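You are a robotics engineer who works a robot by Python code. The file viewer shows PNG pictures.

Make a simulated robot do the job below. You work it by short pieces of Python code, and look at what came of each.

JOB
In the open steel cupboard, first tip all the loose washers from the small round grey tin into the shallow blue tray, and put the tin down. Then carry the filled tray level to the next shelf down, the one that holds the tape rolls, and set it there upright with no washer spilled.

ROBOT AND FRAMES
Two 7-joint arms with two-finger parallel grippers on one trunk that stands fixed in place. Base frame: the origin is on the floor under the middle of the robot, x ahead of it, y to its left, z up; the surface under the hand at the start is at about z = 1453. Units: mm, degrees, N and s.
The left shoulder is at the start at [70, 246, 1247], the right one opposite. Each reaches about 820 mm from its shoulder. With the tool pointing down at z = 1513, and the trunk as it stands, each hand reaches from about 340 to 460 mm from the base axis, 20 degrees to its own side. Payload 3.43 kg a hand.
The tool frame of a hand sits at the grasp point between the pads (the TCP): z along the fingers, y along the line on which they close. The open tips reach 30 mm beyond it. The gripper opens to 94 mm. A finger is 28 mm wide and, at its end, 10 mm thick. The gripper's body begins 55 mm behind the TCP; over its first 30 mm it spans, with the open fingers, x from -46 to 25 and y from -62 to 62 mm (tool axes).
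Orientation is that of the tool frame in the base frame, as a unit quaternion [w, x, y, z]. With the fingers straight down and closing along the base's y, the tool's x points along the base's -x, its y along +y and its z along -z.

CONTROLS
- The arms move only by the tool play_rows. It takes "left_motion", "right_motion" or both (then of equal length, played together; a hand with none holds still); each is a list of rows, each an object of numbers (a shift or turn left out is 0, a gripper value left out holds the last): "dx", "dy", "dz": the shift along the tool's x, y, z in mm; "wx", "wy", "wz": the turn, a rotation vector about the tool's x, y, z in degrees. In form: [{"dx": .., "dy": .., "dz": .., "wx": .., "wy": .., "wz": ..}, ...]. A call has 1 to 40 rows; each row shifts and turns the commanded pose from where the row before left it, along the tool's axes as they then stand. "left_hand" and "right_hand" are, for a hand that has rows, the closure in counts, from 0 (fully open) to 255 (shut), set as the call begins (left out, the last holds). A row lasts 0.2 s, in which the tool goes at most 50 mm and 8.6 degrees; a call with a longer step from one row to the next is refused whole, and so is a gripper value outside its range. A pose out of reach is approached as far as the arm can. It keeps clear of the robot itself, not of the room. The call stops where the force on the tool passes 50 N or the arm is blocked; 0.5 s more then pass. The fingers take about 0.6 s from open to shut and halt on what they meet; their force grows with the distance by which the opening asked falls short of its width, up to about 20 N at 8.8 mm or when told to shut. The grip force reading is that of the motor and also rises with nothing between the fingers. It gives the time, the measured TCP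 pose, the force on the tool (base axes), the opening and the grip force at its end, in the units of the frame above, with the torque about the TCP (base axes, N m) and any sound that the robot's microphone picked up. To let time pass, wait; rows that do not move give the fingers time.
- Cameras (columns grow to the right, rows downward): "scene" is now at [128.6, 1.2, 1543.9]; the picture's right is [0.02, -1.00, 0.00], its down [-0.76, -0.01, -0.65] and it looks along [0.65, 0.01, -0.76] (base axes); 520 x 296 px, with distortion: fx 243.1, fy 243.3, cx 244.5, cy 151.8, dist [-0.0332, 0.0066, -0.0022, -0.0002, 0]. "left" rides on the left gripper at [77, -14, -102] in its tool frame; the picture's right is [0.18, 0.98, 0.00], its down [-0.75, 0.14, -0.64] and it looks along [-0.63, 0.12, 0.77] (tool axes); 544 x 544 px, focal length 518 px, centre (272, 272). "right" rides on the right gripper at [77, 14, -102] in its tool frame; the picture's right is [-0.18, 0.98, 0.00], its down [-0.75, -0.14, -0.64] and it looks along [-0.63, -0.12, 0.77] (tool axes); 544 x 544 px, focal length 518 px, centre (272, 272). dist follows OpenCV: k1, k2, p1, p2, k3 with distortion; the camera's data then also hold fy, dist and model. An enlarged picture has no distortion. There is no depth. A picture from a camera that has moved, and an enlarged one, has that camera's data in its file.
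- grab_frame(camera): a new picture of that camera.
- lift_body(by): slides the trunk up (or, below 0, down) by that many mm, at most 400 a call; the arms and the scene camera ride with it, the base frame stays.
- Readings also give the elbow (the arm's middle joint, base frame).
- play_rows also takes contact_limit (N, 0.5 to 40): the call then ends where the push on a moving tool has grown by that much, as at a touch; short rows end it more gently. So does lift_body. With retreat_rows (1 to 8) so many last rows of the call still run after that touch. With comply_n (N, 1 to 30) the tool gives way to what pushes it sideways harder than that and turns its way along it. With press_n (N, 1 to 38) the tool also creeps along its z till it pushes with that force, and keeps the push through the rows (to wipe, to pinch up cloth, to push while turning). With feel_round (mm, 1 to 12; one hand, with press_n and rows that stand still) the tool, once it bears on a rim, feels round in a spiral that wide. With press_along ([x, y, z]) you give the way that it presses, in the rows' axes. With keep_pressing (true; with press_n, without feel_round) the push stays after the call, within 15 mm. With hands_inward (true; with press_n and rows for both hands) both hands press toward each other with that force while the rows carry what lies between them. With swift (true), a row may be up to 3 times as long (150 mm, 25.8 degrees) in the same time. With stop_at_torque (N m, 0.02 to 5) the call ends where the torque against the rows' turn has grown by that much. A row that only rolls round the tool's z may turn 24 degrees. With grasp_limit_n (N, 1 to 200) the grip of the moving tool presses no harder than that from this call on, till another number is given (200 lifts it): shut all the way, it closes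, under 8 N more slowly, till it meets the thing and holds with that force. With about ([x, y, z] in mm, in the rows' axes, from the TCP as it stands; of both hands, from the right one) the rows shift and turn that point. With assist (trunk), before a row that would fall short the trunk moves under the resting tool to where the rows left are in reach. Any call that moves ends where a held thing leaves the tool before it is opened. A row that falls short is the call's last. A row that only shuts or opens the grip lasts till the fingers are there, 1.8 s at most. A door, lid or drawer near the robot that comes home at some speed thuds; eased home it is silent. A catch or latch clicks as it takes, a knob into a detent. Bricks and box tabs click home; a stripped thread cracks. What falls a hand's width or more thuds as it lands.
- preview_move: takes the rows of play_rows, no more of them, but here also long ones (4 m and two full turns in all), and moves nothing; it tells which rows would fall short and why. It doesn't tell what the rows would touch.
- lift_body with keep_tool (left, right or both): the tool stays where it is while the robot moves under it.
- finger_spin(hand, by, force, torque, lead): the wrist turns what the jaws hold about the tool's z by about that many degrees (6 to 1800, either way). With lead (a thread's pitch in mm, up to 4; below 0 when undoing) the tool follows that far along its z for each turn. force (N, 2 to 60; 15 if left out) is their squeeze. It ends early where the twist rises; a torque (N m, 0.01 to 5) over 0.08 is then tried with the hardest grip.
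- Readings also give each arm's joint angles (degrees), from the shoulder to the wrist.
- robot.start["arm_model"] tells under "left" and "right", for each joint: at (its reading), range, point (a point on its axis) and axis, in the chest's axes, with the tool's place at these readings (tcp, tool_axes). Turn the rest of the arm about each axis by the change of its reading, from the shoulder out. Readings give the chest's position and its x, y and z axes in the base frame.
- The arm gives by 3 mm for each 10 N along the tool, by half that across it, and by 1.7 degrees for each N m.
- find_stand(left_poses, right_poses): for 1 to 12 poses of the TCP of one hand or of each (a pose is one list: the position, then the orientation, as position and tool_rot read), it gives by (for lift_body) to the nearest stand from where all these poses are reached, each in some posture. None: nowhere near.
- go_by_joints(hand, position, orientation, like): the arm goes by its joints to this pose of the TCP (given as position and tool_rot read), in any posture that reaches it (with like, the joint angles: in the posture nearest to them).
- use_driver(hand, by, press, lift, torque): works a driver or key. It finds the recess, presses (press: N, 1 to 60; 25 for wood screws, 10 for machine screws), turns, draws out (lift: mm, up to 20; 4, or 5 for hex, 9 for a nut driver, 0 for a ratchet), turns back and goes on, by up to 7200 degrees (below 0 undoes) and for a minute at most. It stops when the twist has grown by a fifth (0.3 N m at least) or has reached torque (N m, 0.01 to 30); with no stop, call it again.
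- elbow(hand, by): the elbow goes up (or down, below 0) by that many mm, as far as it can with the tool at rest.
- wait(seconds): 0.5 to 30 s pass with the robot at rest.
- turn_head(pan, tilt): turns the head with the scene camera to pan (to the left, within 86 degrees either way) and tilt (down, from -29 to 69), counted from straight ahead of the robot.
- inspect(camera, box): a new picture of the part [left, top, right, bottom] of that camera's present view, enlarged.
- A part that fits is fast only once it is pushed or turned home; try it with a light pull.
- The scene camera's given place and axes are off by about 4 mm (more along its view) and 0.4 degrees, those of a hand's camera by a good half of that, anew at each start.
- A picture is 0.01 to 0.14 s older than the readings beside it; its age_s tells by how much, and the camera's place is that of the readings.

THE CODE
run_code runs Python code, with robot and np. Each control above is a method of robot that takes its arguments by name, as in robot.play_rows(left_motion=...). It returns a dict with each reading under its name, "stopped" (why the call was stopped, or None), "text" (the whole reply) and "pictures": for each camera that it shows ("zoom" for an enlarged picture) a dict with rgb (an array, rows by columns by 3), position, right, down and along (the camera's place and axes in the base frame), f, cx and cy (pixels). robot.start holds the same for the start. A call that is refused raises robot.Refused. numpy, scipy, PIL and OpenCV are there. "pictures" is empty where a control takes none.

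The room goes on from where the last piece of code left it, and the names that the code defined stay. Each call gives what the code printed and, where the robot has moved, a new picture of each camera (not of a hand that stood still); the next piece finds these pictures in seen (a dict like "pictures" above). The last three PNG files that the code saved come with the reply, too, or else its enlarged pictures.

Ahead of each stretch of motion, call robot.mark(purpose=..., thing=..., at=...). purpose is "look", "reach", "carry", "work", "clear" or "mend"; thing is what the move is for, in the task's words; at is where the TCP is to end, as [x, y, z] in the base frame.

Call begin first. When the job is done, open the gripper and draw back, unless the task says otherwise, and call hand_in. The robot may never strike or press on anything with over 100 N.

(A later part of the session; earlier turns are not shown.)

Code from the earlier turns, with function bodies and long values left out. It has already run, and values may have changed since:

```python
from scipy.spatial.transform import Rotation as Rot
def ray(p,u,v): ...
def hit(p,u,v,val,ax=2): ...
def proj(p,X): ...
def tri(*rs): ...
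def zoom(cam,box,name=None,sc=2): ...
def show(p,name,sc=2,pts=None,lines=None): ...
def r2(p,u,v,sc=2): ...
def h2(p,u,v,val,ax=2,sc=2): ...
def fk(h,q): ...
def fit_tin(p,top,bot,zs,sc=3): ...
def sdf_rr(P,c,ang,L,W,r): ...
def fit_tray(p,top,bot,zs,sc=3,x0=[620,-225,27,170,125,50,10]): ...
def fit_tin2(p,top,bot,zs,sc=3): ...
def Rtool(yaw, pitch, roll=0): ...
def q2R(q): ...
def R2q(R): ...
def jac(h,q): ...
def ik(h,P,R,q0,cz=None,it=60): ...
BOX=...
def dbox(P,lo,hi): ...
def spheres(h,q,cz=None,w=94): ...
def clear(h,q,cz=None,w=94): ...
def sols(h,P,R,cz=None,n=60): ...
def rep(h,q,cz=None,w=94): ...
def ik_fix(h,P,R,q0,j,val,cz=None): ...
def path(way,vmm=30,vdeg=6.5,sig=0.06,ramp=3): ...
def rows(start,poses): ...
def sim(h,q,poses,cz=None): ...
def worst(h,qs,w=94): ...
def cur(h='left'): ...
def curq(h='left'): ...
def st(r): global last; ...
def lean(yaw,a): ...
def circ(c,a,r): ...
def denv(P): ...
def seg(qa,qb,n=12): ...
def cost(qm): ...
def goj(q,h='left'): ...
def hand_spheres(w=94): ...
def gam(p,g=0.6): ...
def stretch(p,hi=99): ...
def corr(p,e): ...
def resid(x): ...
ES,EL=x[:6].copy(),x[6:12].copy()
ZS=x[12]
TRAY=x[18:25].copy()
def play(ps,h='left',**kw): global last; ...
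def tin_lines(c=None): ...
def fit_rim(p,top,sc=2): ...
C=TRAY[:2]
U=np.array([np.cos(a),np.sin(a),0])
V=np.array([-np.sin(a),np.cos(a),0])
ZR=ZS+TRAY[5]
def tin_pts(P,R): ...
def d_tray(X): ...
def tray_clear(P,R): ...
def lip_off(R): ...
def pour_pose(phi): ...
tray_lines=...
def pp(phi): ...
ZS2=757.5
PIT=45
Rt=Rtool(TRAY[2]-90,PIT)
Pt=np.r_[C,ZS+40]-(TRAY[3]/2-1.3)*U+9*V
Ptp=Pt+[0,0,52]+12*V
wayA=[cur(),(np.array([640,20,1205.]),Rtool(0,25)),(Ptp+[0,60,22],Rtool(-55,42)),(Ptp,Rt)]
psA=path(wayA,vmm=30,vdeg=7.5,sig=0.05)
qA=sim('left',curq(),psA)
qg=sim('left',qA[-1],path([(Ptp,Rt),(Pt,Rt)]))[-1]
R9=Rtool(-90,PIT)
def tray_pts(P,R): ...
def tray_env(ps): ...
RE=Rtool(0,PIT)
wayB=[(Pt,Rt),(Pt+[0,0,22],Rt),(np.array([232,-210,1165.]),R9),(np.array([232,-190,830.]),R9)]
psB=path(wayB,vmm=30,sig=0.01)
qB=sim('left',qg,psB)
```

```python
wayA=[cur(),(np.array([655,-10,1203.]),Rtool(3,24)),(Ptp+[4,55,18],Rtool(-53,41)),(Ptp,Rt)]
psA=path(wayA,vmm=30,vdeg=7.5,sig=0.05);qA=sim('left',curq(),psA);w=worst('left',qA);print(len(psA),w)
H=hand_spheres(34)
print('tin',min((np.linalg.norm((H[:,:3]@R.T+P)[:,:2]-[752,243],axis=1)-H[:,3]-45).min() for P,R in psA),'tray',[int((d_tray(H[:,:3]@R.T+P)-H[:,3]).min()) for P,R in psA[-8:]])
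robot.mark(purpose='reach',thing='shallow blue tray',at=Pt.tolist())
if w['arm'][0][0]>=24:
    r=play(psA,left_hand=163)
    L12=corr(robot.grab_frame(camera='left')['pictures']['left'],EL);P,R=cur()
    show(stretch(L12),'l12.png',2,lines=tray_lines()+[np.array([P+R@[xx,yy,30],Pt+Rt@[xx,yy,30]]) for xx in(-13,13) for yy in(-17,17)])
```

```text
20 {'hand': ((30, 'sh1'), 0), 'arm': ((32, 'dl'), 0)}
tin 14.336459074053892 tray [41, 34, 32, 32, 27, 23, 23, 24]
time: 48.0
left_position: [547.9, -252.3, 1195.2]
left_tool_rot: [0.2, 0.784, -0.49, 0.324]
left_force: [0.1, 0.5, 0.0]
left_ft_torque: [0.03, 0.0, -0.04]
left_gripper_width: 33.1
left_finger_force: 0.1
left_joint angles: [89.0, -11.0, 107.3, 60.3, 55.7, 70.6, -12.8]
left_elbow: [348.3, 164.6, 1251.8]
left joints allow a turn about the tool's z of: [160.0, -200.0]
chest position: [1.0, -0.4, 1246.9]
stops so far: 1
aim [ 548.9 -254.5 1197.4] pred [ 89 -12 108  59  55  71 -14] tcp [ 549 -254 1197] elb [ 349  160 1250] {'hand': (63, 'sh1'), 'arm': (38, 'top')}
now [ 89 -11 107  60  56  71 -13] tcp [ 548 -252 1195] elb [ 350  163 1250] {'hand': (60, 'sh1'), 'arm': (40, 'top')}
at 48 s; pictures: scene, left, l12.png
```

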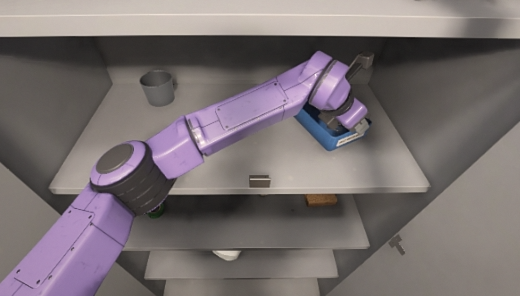

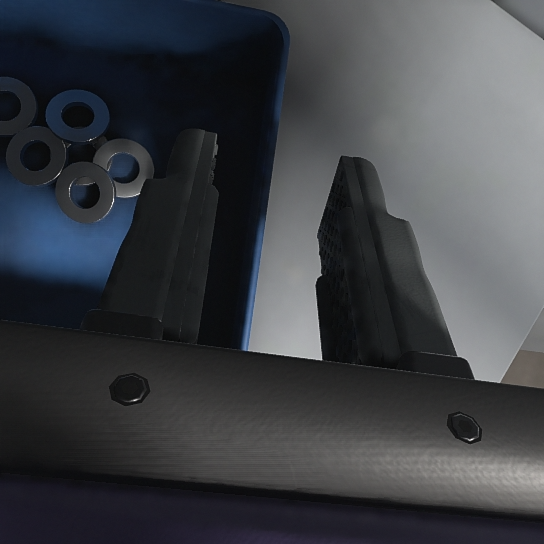

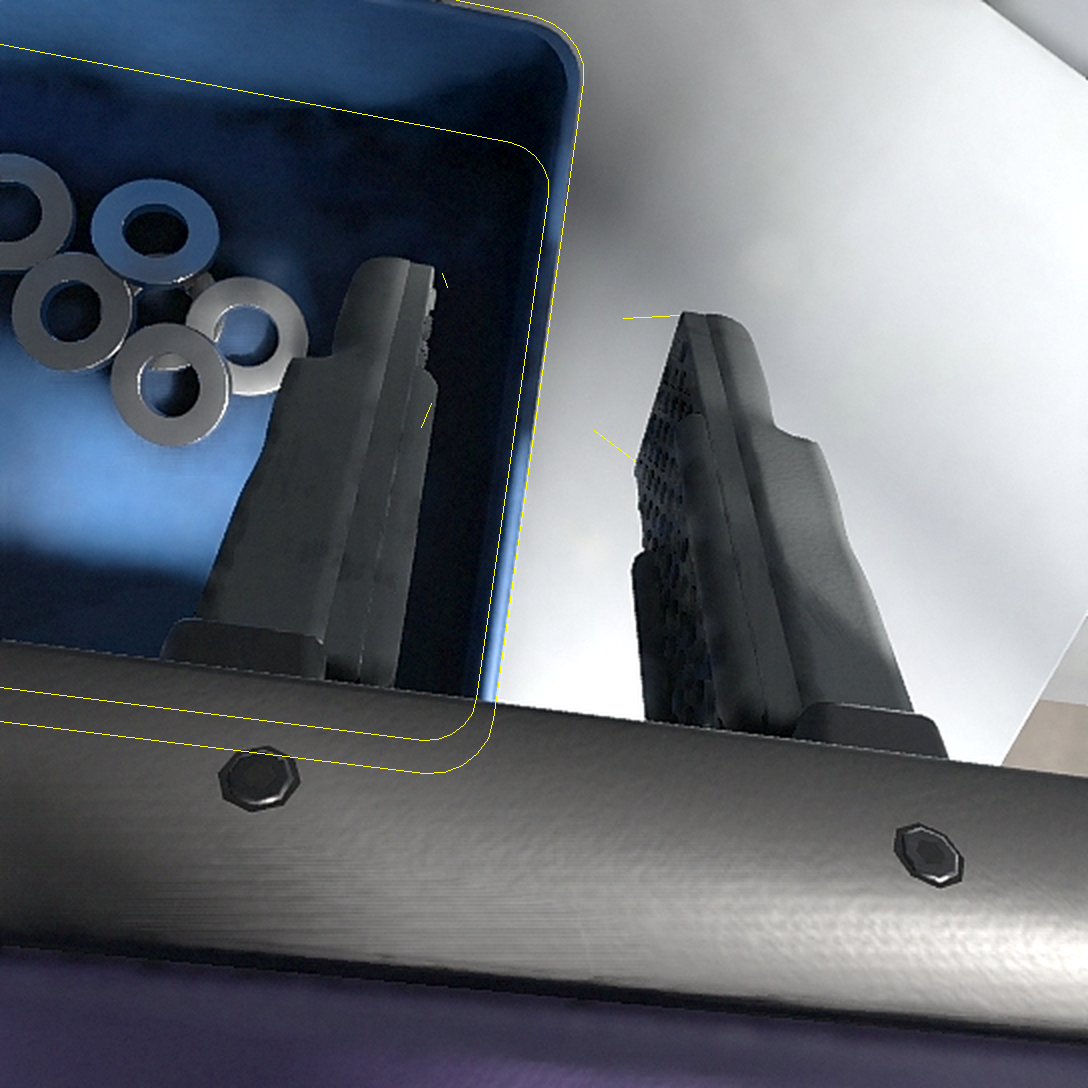

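```python
Za=corr(zoom('left',[150,0,290,30]),EL);show(stretch(Za),'za.png',2)
Zb=corr(zoom('left',[0,60,170,230]),EL);show(stretch(Zb),'zb.png',2)
Zc=corr(zoom('left',[0,0,40,400]),EL);show(stretch(Zc,97),'zc.png',2)
```

```text
at 48 s; pictures: za.png, zb.png, zc.png
```

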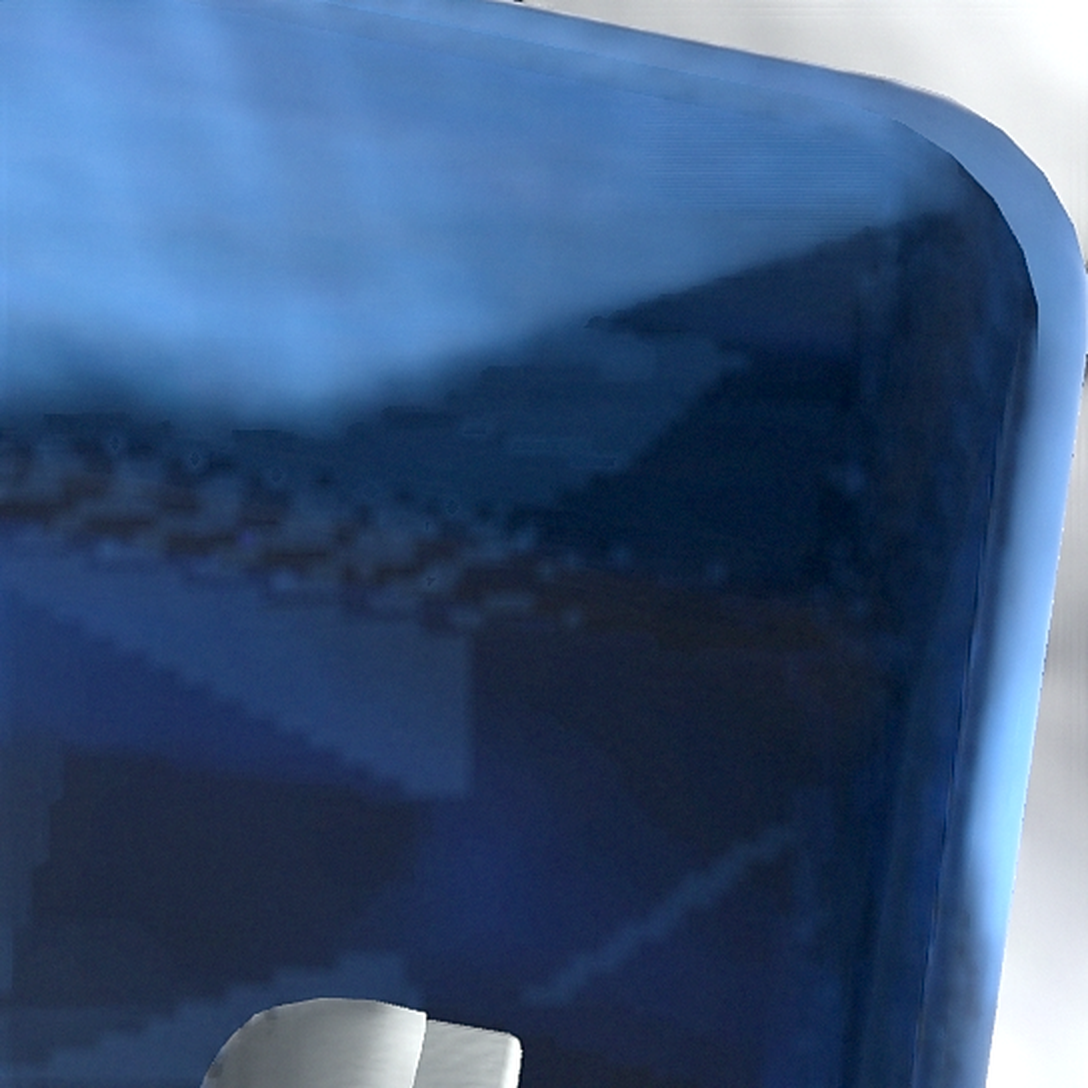

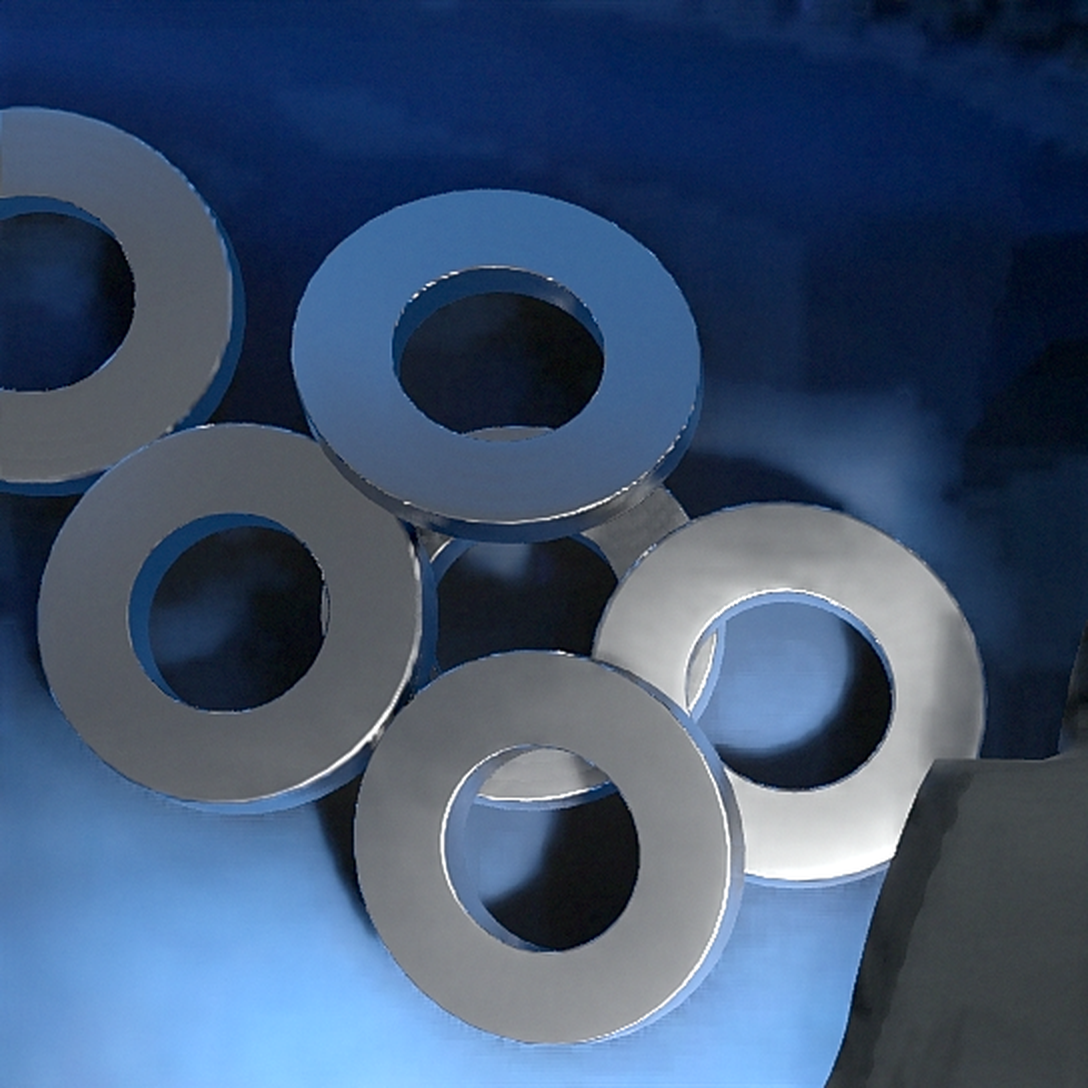

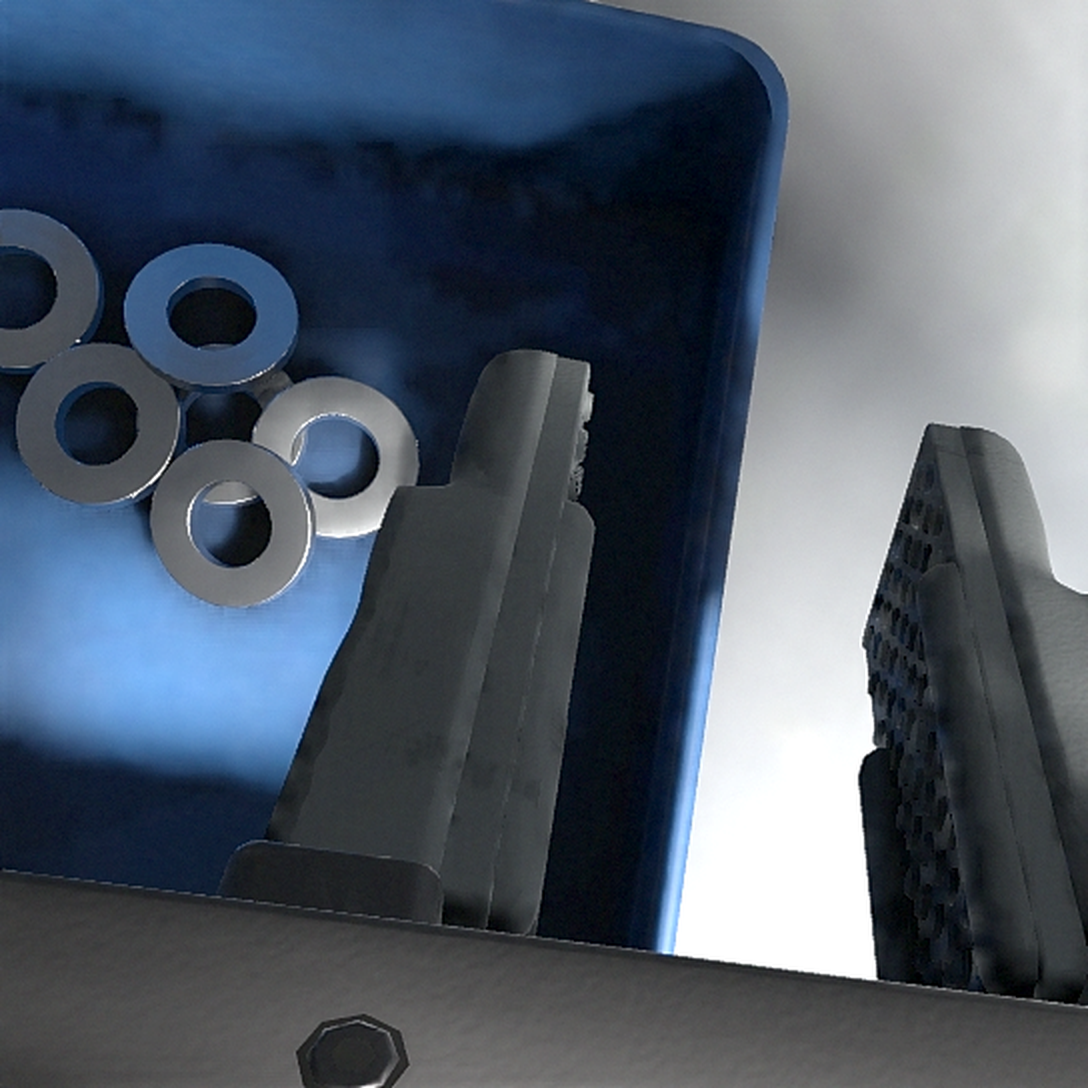

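```python
P,R=cur()
for uv in [(1087,300),(995,1080),(1038,320),(945,1080)]:
    X=h2(Za,*uv,ZR-1);print(uv,(X-Pt)@U,(X-Pt)@V)
print('side rim',(h2(Za,700,38,ZR-1)-Pt)@V)
robot.mark(purpose='reach',thing='shallow blue tray',at=Pt.tolist())
r=play(path([cur(),(Pt+0.5*U,Rt)],vmm=8,ramp=1),contact_limit=4)
L13=corr(robot.grab_frame(camera='left')['pictures']['left'],EL);show(stretch(L13),'l13.png',2,lines=tray_lines())
ZP=corr(zoom('scene',[280,85,385,160]),ES);show(stretch(ZP),'zp.png',3)
```

```text
(1087, 300) -0.7557347987432589 -65.5049453708986
(995, 1080) -1.5465964347353809 -29.192921299413708
(1038, 320) 1.30436175516276 -64.1237753650648
(945, 1080) 0.6460700305666874 -28.792995517055175
side rim -73.95603186567713
time: 50.6
left_position: [554.5, -266.3, 1144.7]
left_tool_rot: [0.2, 0.784, -0.49, 0.324]
left_force: [0.5, -0.5, -0.6]
left_ft_torque: [0.0, 0.01, 0.03]
left_gripper_width: 33.1
left_finger_force: 0.1
left_joint angles: [84.2, -13.7, 105.0, 56.2, 54.6, 65.1, -12.8]
left_elbow: [343.7, 150.7, 1228.3]
left joints allow a turn about the tool's z of: [160.0, -160.0]
chest position: [1.2, -0.2, 1246.9]
stops so far: 1
aim [ 554.6 -265.  1145.4] pred [ 84 -14 105  57  54  65 -13] tcp [ 555 -265 1145] elb [ 345  151 1225] {'hand': (11, 'sh1'), 'arm': (60, 'catch')}
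now [ 84 -14 105  56  55  65 -13] tcp [ 556 -265 1144] elb [ 345  150 1226] {'hand': (9, 'sh1'), 'arm': (60, 'catch')}
at 51 s; pictures: scene, left, l13.png, zp.png
```

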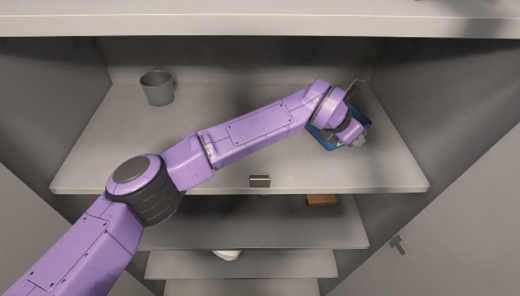

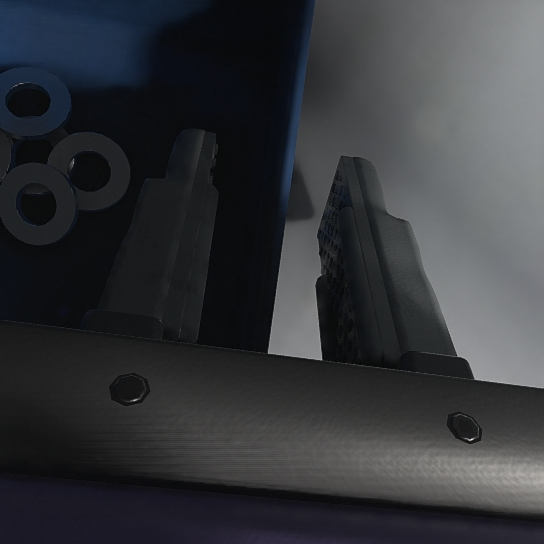

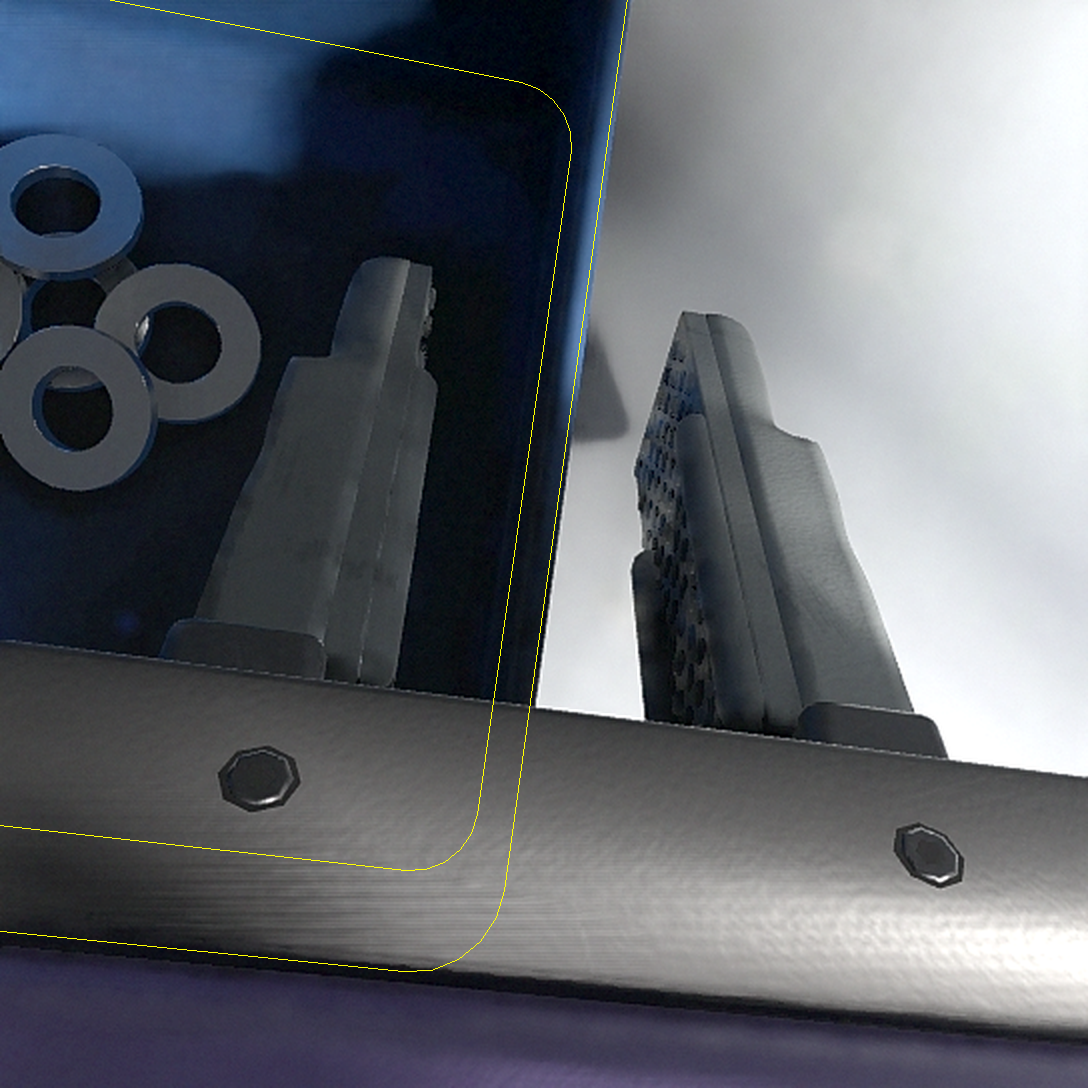

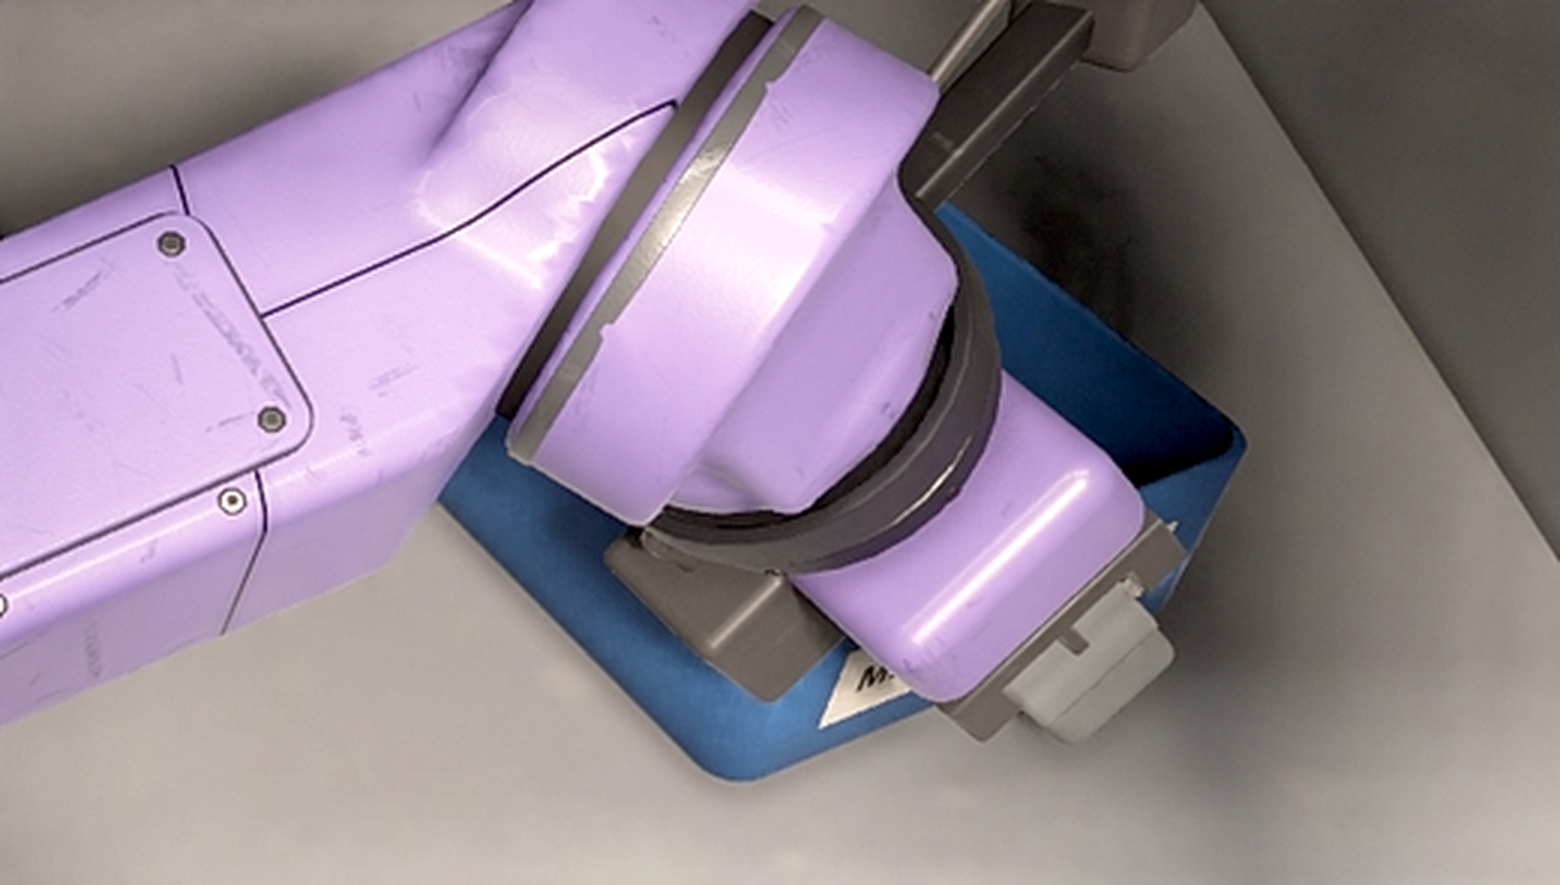

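```python
robot.mark(purpose='reach',thing='shallow blue tray',at=Pt.tolist())
r=play([cur()]*4,left_hand=255)
Pt,Rt=cur();L14=corr(robot.grab_frame(camera='left')['pictures']['left'],EL)
def tray_lines_held(P,R): return [(X-Pt)@Rt@R.T+P for X in tray_lines()]
if not r['stopped'] and r['left_finger_force']>15 and r['left_gripper_width']<9:
    robot.mark(purpose='carry',thing='filled blue tray',at=[517,-95,798])
    r=play(path([cur(),(Pt+[0,0,25],Rt)],vmm=6,ramp=2)+[(Pt+[0,0,25],Rt)]*2)
show(stretch(L14),'l14.png',1,lines=tray_lines())
L15=corr(robot.grab_frame(camera='left')['pictures']['left'],EL);show(stretch(L15),'l15.png',2,lines=tray_lines_held(*cur()))
ZP=corr(zoom('scene',[280,85,385,160]),ES);show(stretch(ZP),'zp.png',3,lines=tray_lines_held(*cur()))
```

```text
time: 51.7
left_position: [553.0, -265.9, 1144.4]
left_tool_rot: [0.203, 0.784, -0.488, 0.326]
left_force: [0.3, 0.8, 0.8]
left_mean force: [-0.15, -0.07, 0.83]
left_ft_torque: [0.16, 0.03, -0.01]
left_gripper_width: 7.3
left_finger_force: 19.3
left_joint angles: [84.1, -13.6, 105.1, 56.4, 54.6, 64.9, -12.6]
left_elbow: [342.4, 151.0, 1226.7]
left joints allow a turn about the tool's z of: [160.0, -160.0]
chest position: [1.0, 0.0, 1246.9]
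stops so far: 1
aim [ 554.5 -266.3 1144.7] pred [ 84 -14 105  56  55  65 -13] tcp [ 554 -266 1145] elb [ 345  149 1227] {'hand': (10, 'sh1'), 'arm': (61, 'catch')}
now [ 84 -14 105  56  55  65 -13] tcp [ 555 -266 1145] elb [ 345  150 1226] {'hand': (10, 'sh1'), 'arm': (60, 'catch')}
time: 54.1
left_position: [553.2, -265.4, 1169.9]
left_tool_rot: [0.204, 0.784, -0.488, 0.325]
left_force: [0.8, -0.4, -1.4]
left_mean force: [-0.07, -0.05, -1.63]
left_ft_torque: [-0.04, 0.1, -0.04]
left_gripper_width: 7.4
left_finger_force: 19.3
left_joint angles: [86.8, -14.1, 106.3, 55.5, 56.0, 67.1, -13.6]
left_elbow: [342.6, 146.1, 1241.9]
left joints allow a turn about the tool's z of: [160.0, -170.0]
chest position: [1.3, -0.1, 1246.9]
stops so far: 1
aim [ 553.  -265.9 1169.4] pred [ 87 -14 106  56  56  67 -13] tcp [ 553 -266 1169] elb [ 345  149 1239] {'hand': (35, 'sh1'), 'arm': (67, 'top')}
now [ 87 -14 106  56  56  67 -14] tcp [ 555 -266 1170] elb [ 345  148 1239] {'hand': (35, 'sh1'), 'arm': (66, 'top')}
at 54 s; pictures: scene, left, l14.png, l15.png, zp.png
```

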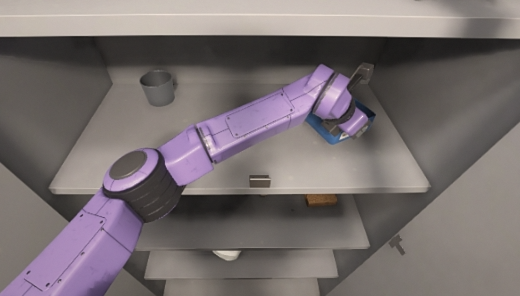

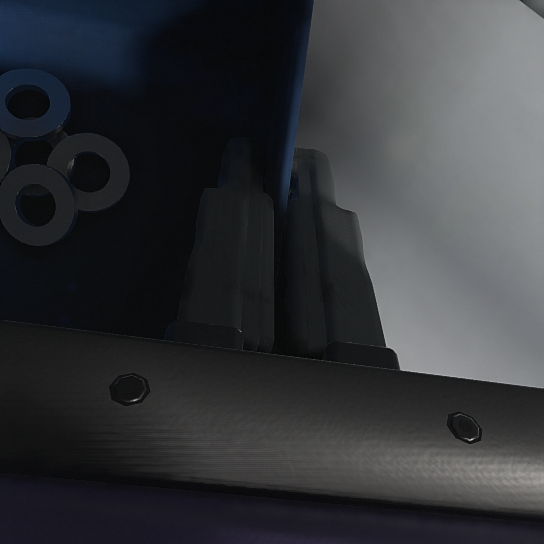

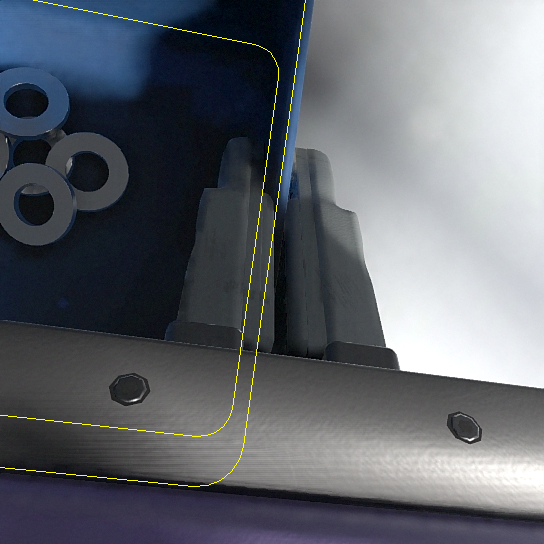

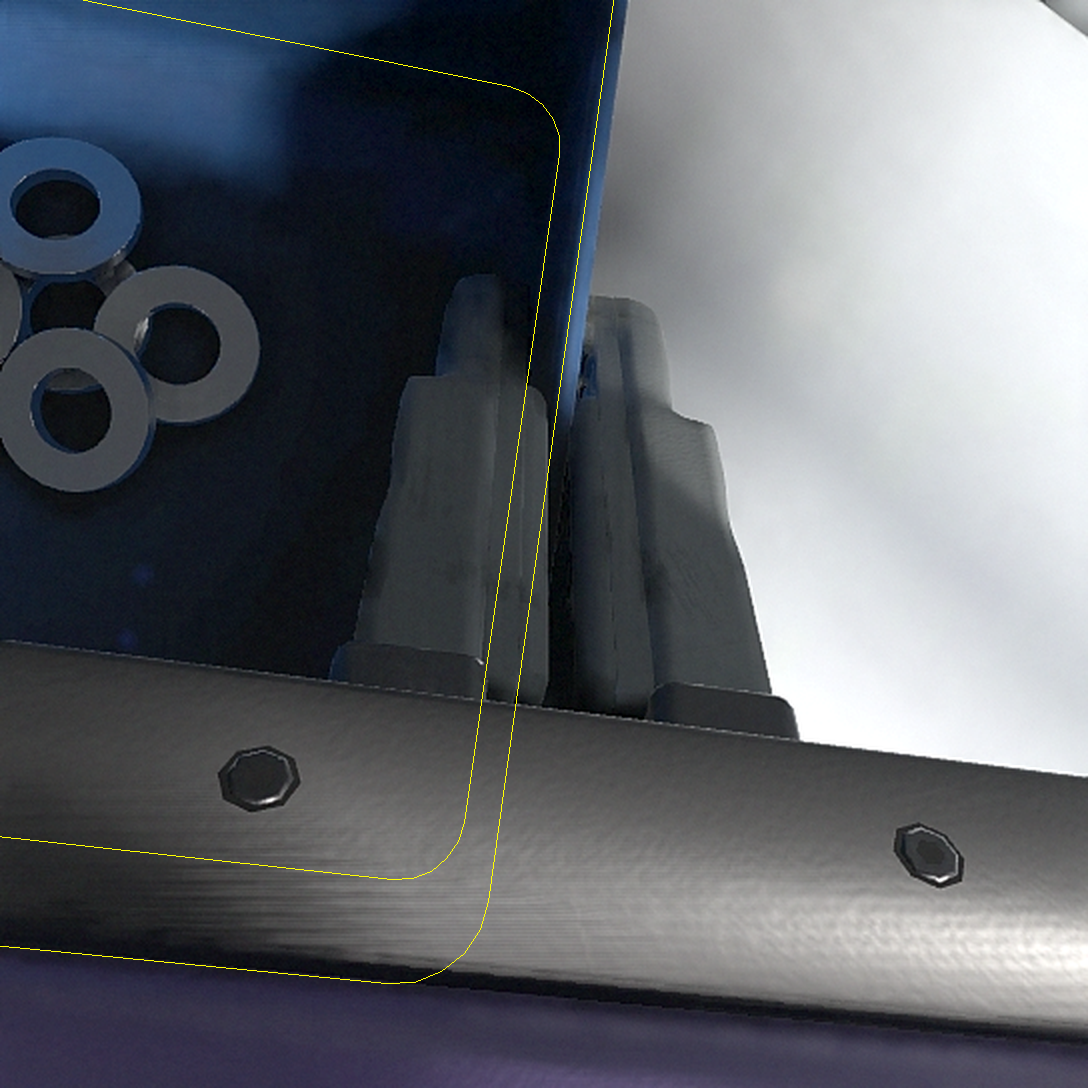

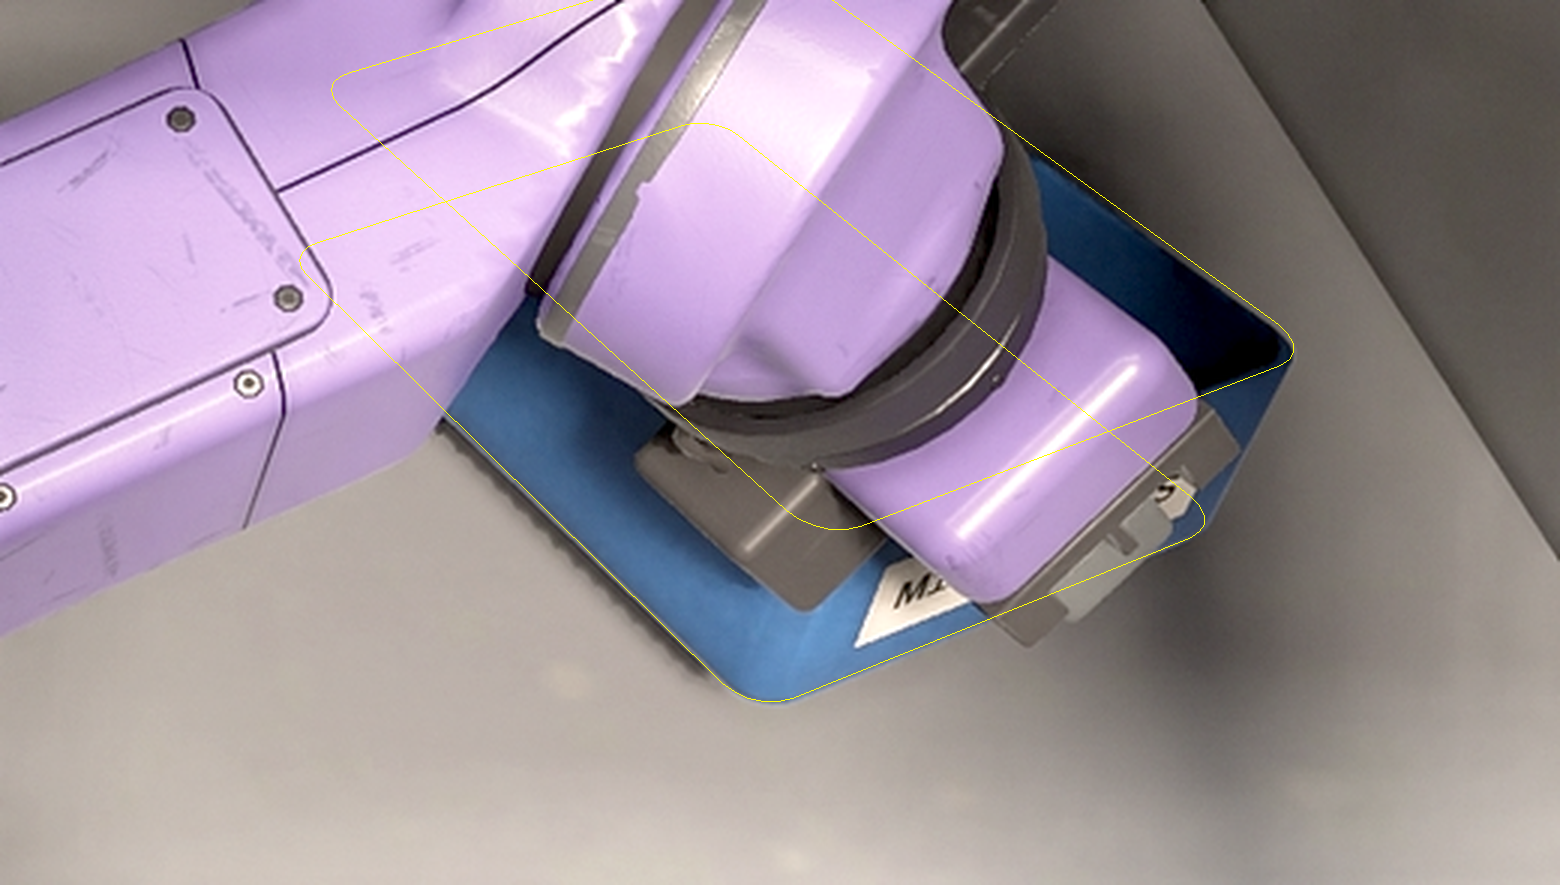

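```python
def Ryaw(y): return Rot.from_euler('z',y-(TRAY[2]-90),degrees=True).as_matrix()@Rt
R9=Ryaw(-90);RE=Ryaw(0)
wayB=[cur(),(np.array([300,-220,1176.]),R9),(np.array([224,-210,1174.]),R9),(np.array([228,-200,1010.]),R9),(np.array([240,-188,850.]),Ryaw(-84))]
psB=path(wayB,vmm=21,sig=0.022,ramp=4);qB=sim('left',curq(),psB);w=worst('left',qB,7)
dense=path(wayB,vmm=4,sig=0.022,ramp=1);te=tray_env(dense);print(len(psB),w,te)
robot.mark(purpose='carry',thing='filled blue tray',at=[517,-95,798])
if te[0]>=17 and w['arm'][0][0]>=22 and len(psB)<=40:
    r=play(psB)
    S=corr(robot.grab_frame(camera='scene')['pictures']['scene'],ES);show(S,'s.png',3,lines=tray_lines_held(*cur())[:1])
    ZP=corr(zoom('scene',[240,70,440,195]),ES);show(stretch(ZP),'zp.png',3)
```

```text
36 {'hand': ((35, 'sh1'), 0), 'arm': ((25, 'sh1'), 25)} (24, 'sh1', 104)
time: 61.6
left_position: [242.1, -188.3, 849.9]
left_tool_rot: [0.257, 0.685, -0.619, 0.285]
left_force: [-0.1, 0.6, -1.9]
left_ft_torque: [0.01, 0.13, -0.01]
left_gripper_width: 7.4
left_finger_force: 19.9
left_joint angles: [49.8, 10.3, 74.1, 104.7, 11.4, 46.7, 18.9]
left_elbow: [289.8, 272.2, 1056.7]
left joints allow a turn about the tool's z of: [280.0, -190.0]
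chest position: [1.3, 0.5, 1246.1]
stops so far: 1
aim [ 240. -188.  850.] pred [ 51  10  73 105  10  47  21] tcp [ 240 -188  850] elb [ 290  267 1056] {'hand': (137, 'sh2'), 'arm': (71, 'sh1')}
now [ 50  10  74 105  11  47  19] tcp [ 244 -187  849] elb [ 287  270 1053] {'hand': (133, 'sh2'), 'arm': (75, 'sh1')}
at 62 s; pictures: scene, left, s.png, zp.png
```

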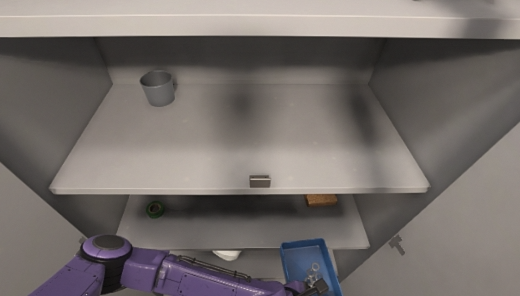

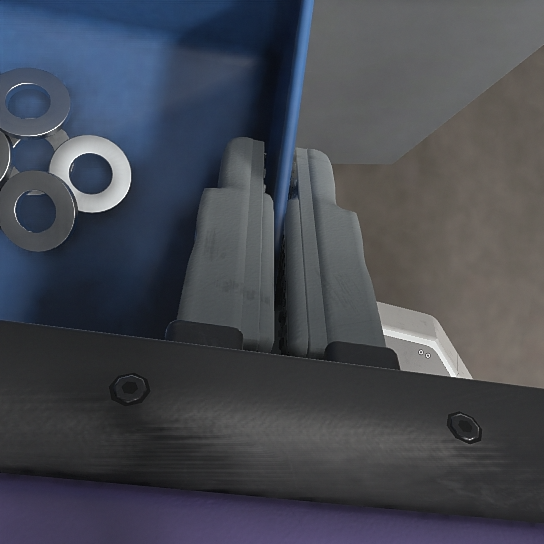

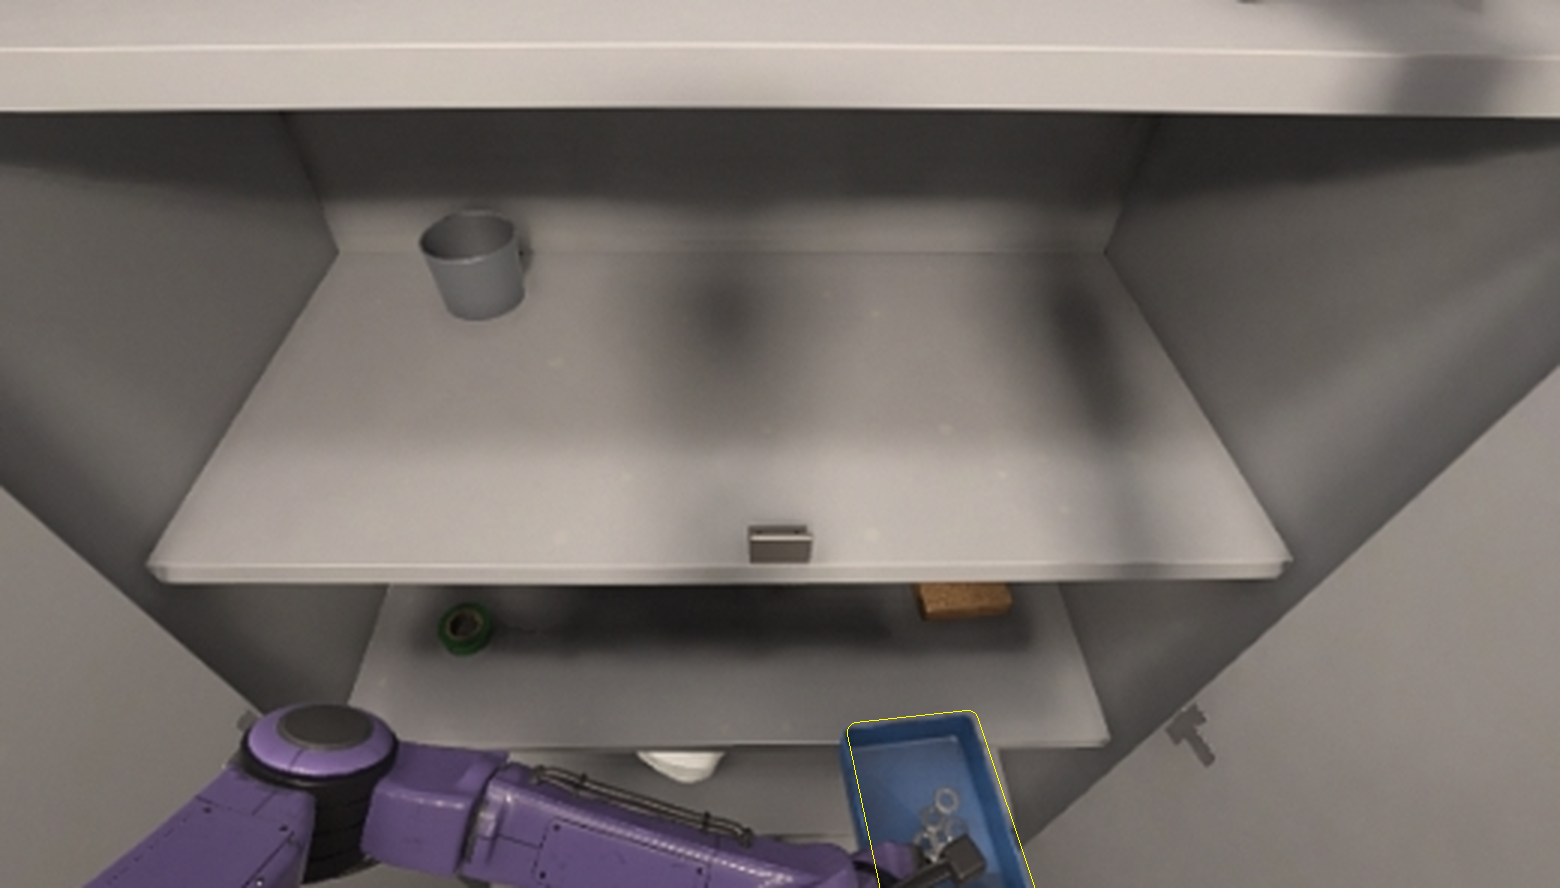

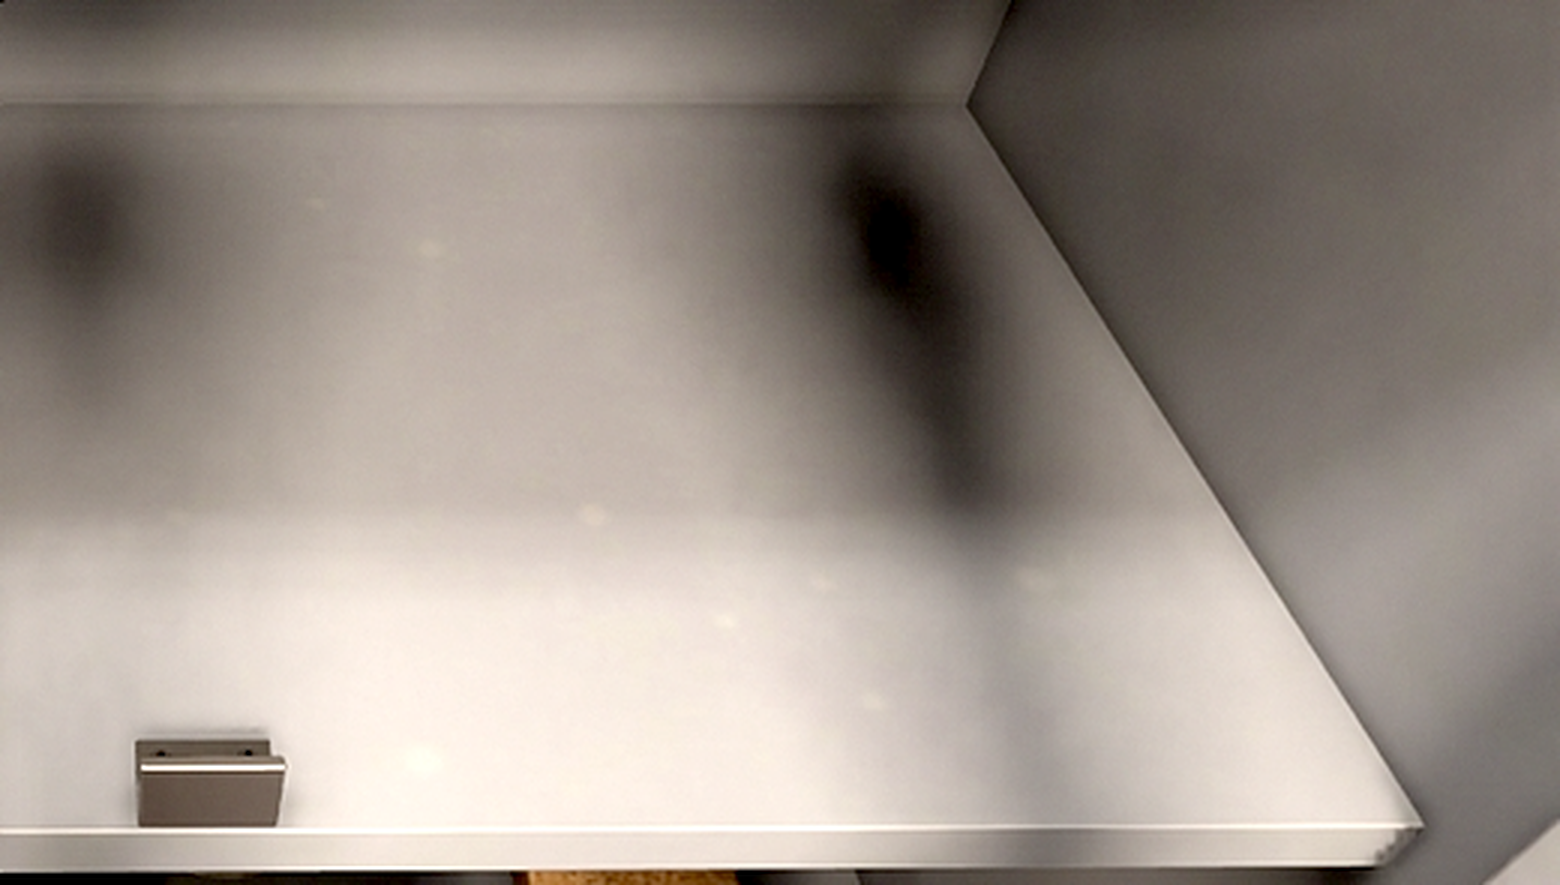

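```python
PE=np.array([517,-90,ZS2+39+16])
psC=path([cur(),(PE,RE)],vmm=15,vdeg=4.2,ramp=4);qC=sim('left',curq(),psC);w=worst('left',qC,7);te=tray_env(psC);print(len(psC),w,te,max(tray_pts(*p)[:,0].max() for p in psC))
robot.mark(purpose='carry',thing='filled blue tray',at=[517,-90,797])
if te[0]>=14 and w['arm'][0][0]>=30:
    r=play(psC)
    ZP=corr(zoom('scene',[190,180,330,265]),ES);show(stretch(ZP),'zp.png',3,lines=tray_lines_held(*cur())[:1])
```

```text
25 {'hand': ((25, 'sh2'), 24), 'arm': ((76, 'sh1'), 0)} (15, 'sh2', 24) 591.1418669643127
time: 66.9
left_position: [516.6, -86.7, 813.2]
left_tool_rot: [0.0, 0.923, 0.003, 0.385]
left_force: [-0.3, -0.2, -0.6]
left_ft_torque: [-0.13, -0.01, 0.01]
left_gripper_width: 7.4
left_finger_force: 20.3
left_joint angles: [39.9, -0.8, 97.9, 69.3, -29.5, 82.4, 60.8]
left_elbow: [257.2, 211.6, 1030.1]
left joints allow a turn about the tool's z of: [280.0, -90.0]
chest position: [1.5, 0.5, 1246.4]
stops so far: 1
aim [517.  -90.  812.5] pred [ 40  -1  98  69 -29  83  60] tcp [517 -90 813] elb [ 259  211 1027] {'hand': (25, 'sh2'), 'arm': (79, 'sh1')}
now [ 40  -1  98  69 -30  82  61] tcp [518 -88 812] elb [ 260  213 1027] {'hand': (24, 'sh2'), 'arm': (80, 'sh1')}
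at 67 s; pictures: scene, left, zp.png
```

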